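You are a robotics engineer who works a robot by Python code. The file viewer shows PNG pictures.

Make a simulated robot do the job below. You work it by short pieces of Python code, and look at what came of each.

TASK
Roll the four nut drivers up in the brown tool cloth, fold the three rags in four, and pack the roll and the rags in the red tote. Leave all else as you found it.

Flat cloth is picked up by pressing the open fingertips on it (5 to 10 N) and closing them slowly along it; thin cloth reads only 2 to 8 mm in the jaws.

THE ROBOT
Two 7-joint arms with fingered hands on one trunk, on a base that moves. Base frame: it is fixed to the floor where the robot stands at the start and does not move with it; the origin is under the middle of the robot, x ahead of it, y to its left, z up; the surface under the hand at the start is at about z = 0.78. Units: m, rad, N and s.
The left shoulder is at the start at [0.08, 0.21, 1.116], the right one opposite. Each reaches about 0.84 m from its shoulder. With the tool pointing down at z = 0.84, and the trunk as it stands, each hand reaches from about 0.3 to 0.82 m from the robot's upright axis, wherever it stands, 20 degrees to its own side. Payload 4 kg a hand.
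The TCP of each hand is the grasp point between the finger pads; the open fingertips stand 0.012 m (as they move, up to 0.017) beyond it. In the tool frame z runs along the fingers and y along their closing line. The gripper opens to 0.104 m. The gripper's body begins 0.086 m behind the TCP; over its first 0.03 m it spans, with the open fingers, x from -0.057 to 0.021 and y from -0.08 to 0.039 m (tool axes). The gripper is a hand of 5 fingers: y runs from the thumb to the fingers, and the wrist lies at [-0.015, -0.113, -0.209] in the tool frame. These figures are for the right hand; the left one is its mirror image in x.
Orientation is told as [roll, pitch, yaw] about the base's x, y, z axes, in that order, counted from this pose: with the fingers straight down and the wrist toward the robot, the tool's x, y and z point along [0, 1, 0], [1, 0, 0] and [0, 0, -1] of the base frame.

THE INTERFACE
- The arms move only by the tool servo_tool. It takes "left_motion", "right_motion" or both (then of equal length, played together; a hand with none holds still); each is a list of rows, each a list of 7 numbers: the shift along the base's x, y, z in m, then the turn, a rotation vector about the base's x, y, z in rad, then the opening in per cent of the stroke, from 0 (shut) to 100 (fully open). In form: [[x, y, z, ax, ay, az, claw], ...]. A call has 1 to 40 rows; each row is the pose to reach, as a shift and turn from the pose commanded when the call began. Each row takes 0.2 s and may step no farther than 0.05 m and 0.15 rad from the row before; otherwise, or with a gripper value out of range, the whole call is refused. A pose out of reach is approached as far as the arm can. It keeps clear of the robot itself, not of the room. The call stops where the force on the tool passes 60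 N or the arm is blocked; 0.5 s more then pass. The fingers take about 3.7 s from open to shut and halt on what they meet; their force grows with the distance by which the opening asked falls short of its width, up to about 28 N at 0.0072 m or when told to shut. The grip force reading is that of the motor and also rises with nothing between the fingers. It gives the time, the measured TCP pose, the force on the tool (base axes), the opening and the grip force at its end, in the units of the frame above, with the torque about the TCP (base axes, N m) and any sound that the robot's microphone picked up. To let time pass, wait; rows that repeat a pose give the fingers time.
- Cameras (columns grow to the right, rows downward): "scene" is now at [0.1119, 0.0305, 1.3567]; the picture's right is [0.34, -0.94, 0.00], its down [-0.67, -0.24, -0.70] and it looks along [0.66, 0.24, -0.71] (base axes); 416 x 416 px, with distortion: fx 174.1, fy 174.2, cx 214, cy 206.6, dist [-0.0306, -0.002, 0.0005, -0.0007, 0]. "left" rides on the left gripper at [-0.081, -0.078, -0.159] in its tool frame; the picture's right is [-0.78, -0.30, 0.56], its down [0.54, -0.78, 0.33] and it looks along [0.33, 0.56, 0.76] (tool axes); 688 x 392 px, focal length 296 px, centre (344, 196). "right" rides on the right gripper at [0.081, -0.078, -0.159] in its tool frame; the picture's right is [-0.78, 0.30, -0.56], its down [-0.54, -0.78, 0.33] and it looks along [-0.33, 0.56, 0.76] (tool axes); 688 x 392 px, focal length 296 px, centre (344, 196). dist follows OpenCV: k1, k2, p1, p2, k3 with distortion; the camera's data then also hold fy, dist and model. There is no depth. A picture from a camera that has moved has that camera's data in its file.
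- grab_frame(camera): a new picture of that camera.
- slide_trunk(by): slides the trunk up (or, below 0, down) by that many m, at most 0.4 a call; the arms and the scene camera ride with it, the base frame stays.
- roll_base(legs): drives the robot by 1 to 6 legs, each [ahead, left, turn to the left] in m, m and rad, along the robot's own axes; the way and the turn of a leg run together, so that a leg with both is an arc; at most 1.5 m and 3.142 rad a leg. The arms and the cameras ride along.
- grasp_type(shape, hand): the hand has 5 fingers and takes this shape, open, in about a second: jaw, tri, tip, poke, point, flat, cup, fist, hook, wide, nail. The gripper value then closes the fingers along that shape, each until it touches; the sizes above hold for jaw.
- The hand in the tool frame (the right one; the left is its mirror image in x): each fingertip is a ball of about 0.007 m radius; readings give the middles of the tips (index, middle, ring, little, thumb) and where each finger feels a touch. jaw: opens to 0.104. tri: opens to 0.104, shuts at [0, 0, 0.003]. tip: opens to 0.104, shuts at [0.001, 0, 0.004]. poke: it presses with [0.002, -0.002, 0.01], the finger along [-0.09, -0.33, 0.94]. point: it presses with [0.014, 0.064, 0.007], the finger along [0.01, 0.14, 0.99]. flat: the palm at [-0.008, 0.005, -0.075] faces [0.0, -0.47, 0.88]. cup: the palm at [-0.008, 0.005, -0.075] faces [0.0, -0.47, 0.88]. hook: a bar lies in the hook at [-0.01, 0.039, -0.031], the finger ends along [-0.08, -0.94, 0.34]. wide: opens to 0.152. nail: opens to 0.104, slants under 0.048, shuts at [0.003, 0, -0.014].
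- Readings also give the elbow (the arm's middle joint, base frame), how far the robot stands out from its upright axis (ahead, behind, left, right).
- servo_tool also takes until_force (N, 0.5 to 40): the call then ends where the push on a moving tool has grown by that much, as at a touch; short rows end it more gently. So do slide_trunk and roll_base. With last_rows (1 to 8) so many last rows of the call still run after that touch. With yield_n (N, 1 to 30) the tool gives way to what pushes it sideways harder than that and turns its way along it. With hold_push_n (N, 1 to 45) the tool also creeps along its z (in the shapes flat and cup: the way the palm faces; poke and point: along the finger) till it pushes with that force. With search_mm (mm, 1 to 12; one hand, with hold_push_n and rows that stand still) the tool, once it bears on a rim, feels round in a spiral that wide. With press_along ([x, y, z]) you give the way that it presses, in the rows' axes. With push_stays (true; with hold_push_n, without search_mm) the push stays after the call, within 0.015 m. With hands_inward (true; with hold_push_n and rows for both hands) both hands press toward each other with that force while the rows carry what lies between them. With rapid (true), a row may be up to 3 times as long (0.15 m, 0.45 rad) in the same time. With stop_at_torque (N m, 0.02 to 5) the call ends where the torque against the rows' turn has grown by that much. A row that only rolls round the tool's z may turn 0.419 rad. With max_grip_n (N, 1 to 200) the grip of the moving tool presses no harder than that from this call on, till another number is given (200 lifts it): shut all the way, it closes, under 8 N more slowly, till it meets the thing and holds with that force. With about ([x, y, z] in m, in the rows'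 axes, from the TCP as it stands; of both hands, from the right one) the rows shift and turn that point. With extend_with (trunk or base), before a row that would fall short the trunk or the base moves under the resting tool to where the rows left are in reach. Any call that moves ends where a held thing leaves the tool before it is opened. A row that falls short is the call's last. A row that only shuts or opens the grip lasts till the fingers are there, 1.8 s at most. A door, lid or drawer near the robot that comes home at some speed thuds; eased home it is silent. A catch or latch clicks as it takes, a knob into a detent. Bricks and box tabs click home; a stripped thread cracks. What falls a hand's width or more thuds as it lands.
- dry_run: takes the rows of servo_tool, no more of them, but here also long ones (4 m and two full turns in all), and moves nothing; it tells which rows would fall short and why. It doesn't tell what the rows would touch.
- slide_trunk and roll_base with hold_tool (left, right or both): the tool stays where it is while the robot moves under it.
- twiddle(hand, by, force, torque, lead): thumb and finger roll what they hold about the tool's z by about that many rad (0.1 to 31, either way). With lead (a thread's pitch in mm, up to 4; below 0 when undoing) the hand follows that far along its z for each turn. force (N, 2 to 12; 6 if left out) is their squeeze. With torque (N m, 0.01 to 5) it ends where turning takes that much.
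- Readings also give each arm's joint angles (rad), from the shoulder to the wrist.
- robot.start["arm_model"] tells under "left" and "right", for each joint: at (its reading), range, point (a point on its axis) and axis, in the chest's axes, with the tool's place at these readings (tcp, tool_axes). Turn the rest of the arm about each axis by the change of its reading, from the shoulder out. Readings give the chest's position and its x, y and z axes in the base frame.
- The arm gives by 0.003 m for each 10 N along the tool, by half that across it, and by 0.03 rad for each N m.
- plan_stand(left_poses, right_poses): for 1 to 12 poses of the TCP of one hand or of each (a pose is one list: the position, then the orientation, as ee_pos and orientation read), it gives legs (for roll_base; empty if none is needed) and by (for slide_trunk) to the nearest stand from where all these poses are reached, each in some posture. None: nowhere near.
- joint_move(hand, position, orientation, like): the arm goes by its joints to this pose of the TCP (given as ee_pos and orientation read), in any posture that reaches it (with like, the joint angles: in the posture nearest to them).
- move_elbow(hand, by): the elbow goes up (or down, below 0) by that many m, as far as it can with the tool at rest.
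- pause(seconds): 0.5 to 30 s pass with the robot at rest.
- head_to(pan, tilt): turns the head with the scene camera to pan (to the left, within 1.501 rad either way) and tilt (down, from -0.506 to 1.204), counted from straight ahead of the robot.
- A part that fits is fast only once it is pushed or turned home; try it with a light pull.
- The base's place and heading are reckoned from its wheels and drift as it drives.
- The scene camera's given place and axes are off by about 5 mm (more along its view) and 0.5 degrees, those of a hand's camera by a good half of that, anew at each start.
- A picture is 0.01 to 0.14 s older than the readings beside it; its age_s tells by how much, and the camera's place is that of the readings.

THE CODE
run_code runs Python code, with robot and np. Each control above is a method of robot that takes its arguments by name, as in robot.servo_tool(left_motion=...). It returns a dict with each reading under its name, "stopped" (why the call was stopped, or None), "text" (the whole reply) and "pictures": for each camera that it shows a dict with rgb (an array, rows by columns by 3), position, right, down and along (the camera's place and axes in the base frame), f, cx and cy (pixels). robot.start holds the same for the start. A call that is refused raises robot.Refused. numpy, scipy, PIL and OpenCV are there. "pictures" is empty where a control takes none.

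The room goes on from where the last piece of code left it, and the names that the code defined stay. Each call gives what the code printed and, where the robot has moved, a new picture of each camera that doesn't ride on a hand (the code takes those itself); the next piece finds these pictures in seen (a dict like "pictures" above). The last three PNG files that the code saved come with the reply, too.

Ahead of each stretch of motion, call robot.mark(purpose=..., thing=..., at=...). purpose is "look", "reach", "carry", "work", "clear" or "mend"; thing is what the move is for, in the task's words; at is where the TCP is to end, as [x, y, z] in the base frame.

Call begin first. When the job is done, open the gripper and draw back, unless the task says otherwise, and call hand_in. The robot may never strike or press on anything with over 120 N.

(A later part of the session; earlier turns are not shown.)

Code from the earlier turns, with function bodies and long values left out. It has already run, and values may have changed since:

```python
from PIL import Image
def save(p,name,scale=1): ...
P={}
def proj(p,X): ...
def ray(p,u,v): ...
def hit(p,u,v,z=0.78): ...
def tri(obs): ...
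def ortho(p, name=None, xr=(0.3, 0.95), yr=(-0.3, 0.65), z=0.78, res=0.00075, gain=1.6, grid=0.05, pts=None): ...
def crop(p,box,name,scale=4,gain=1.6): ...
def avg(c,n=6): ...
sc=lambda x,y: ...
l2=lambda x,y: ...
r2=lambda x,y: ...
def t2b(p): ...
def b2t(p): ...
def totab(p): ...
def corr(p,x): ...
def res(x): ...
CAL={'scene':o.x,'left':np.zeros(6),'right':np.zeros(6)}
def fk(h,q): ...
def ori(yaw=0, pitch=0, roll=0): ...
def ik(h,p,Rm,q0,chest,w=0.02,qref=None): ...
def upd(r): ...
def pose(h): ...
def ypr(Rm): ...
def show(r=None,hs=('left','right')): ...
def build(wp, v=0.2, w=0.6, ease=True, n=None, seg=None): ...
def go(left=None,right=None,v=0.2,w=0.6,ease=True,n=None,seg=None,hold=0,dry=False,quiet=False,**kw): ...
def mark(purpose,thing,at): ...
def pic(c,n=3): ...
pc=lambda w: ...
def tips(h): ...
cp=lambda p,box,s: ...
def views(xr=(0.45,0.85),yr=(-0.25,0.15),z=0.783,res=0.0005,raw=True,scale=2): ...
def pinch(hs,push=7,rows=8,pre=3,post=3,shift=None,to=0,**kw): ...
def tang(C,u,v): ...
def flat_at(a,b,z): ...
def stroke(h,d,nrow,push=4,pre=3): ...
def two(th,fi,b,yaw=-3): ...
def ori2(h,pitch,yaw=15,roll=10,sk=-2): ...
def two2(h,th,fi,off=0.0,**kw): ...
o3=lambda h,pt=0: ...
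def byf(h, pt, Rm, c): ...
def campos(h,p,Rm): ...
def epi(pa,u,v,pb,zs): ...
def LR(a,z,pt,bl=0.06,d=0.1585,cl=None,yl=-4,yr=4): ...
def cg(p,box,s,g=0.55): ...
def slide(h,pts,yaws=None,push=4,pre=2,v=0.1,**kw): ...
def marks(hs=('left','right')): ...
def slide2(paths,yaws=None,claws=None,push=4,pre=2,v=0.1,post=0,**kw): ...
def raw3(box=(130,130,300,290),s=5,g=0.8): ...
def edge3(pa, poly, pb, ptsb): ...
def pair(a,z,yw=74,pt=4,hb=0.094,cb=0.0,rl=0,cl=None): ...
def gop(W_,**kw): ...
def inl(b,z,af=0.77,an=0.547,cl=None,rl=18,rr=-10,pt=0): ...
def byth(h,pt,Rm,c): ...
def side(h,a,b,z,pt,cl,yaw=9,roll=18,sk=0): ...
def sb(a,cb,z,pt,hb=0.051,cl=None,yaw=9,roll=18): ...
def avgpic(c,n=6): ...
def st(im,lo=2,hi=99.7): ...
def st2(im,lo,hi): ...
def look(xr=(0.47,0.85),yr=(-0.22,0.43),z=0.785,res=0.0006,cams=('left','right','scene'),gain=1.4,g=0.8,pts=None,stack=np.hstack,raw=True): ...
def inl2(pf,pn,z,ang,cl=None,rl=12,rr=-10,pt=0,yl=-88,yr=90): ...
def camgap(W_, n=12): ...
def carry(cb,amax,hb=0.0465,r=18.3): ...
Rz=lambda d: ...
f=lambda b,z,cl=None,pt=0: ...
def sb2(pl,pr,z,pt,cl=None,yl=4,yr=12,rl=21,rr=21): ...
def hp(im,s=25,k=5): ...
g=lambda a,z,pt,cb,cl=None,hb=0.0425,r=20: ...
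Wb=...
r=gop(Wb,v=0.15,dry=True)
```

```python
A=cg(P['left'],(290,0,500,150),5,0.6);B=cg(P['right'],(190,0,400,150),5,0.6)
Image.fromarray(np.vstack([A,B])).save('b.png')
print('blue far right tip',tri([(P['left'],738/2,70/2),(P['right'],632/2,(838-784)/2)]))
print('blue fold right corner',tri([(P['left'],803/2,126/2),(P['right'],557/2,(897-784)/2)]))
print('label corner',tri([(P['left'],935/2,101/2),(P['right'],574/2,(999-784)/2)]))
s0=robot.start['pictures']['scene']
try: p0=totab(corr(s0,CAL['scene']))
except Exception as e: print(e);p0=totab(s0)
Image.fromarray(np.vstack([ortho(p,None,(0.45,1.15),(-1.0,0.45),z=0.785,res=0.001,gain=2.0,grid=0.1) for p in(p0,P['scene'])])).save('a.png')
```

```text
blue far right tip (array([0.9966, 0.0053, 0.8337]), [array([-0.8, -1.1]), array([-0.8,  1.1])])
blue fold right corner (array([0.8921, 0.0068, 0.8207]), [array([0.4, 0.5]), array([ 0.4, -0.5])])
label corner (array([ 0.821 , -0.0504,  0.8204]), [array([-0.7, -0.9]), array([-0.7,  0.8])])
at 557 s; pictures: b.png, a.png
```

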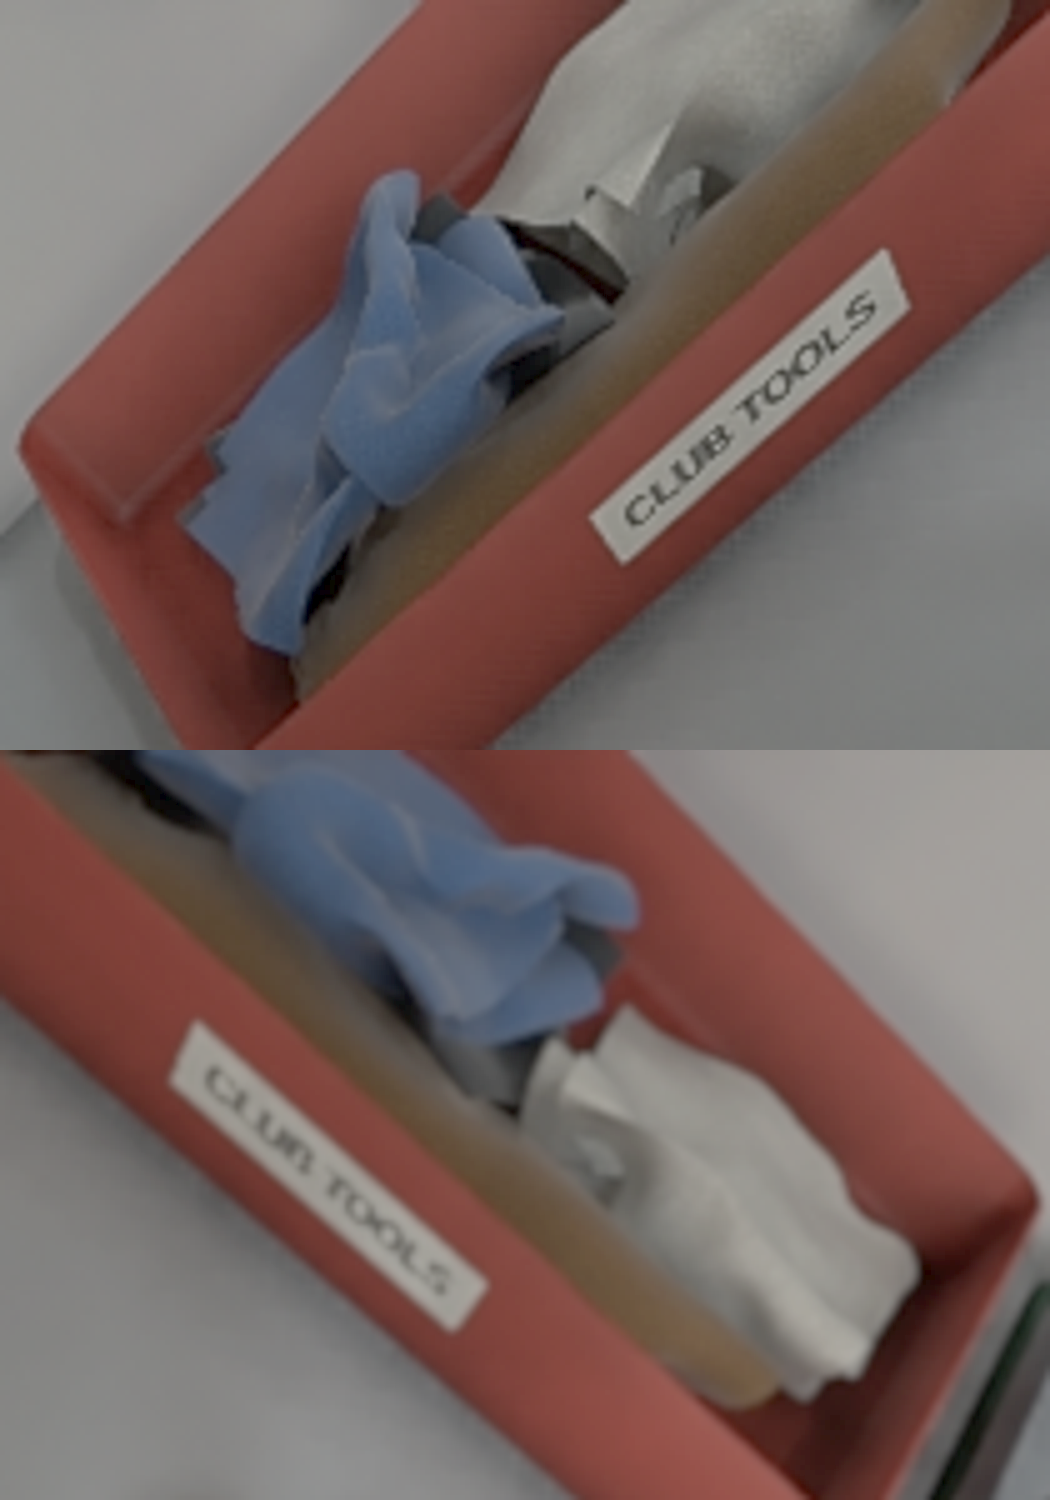

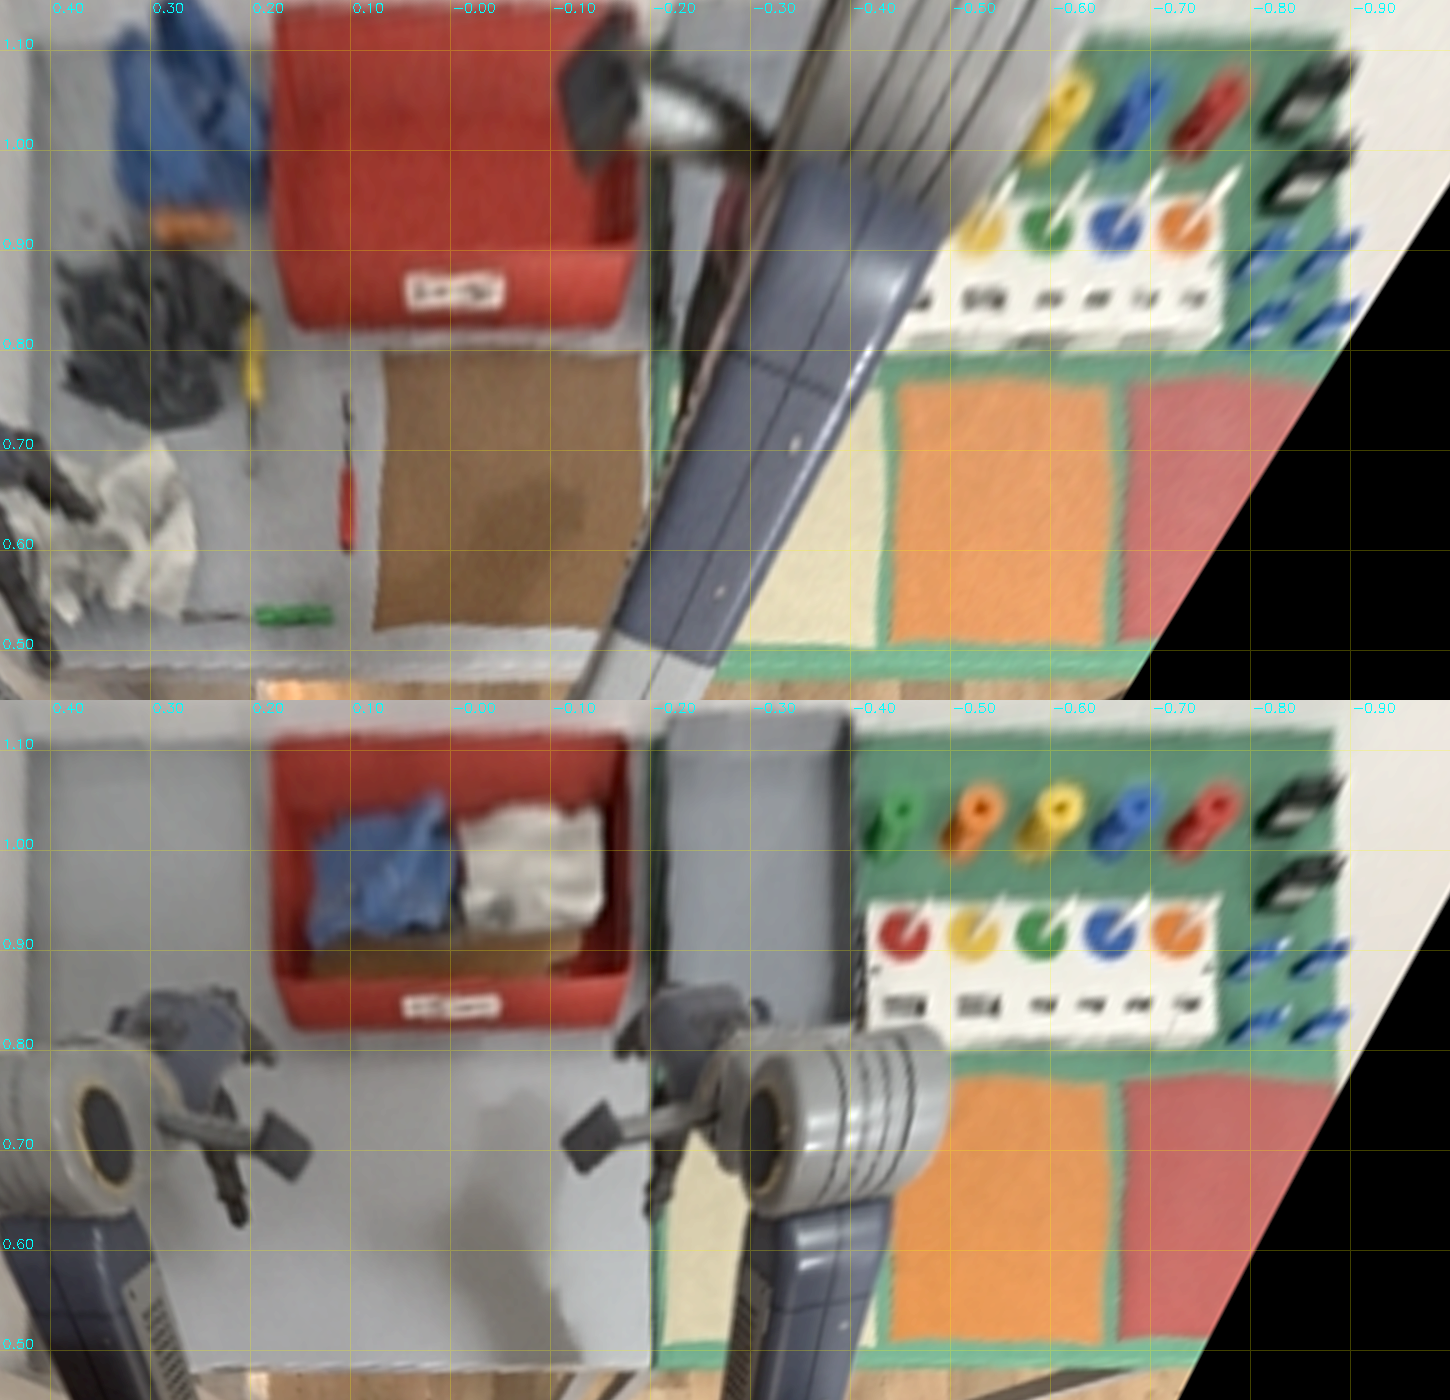

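```python
cL=campos('left',np.array([0.8596,0.128,0.9253]),ori2('left',4,yaw=9,roll=12,sk=0))
def meet(c0,x0,p,u,v):
    d0=np.array(x0)-c0;d0/=np.linalg.norm(d0);d1=ray(p,u,v)
    A=np.zeros((3,3));b=np.zeros(3)
    for c,d in((c0,d0),(p['position'],d1)):
        M=np.eye(3)-np.outer(d,d);A+=M;b+=M@c
    X=np.linalg.solve(A,b);return X.round(3),np.linalg.norm((np.eye(3)-np.outer(d0,d0))@(X-c0)).round(4)
print('kink',meet(cL,(0.948,0.054,0.81),P['left'],290+352/5,352/5))
print('far right tip',meet(cL,(1.022,0.001,0.81),P['left'],290+400/5,172/5))
print('fold left corner',meet(cL,(0.876,0.124,0.81),P['left'],290+290/5,652/5))
print('fold right corner',meet(cL,(0.887,0.002,0.81),P['left'],290+562/5,315/5))
print('top corner',meet(cL,(1.007,0.108,0.81),P['left'],290+218/5,440/5))
print('rim back left',meet(cL,hit(P['left'],590/2,180/2,0.836),P['left'],590/2,180/2))
```

```text
kink (array([0.931, 0.056, 0.836]), np.float64(0.0016))
far right tip (array([1.012, 0.003, 0.822]), np.float64(0.0021))
fold left corner (array([0.874, 0.125, 0.814]), np.float64(0.0011))
fold right corner (array([0.878, 0.009, 0.831]), np.float64(0.0))
top corner (array([1.019, 0.107, 0.796]), np.float64(0.0018))
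rim back left (array([1.043, 0.16 , 0.836]), np.float64(0.0))
at 557 s; pictures: none, as the robot has not moved
```

Request:
hand_in()

```text
Handed in.
```

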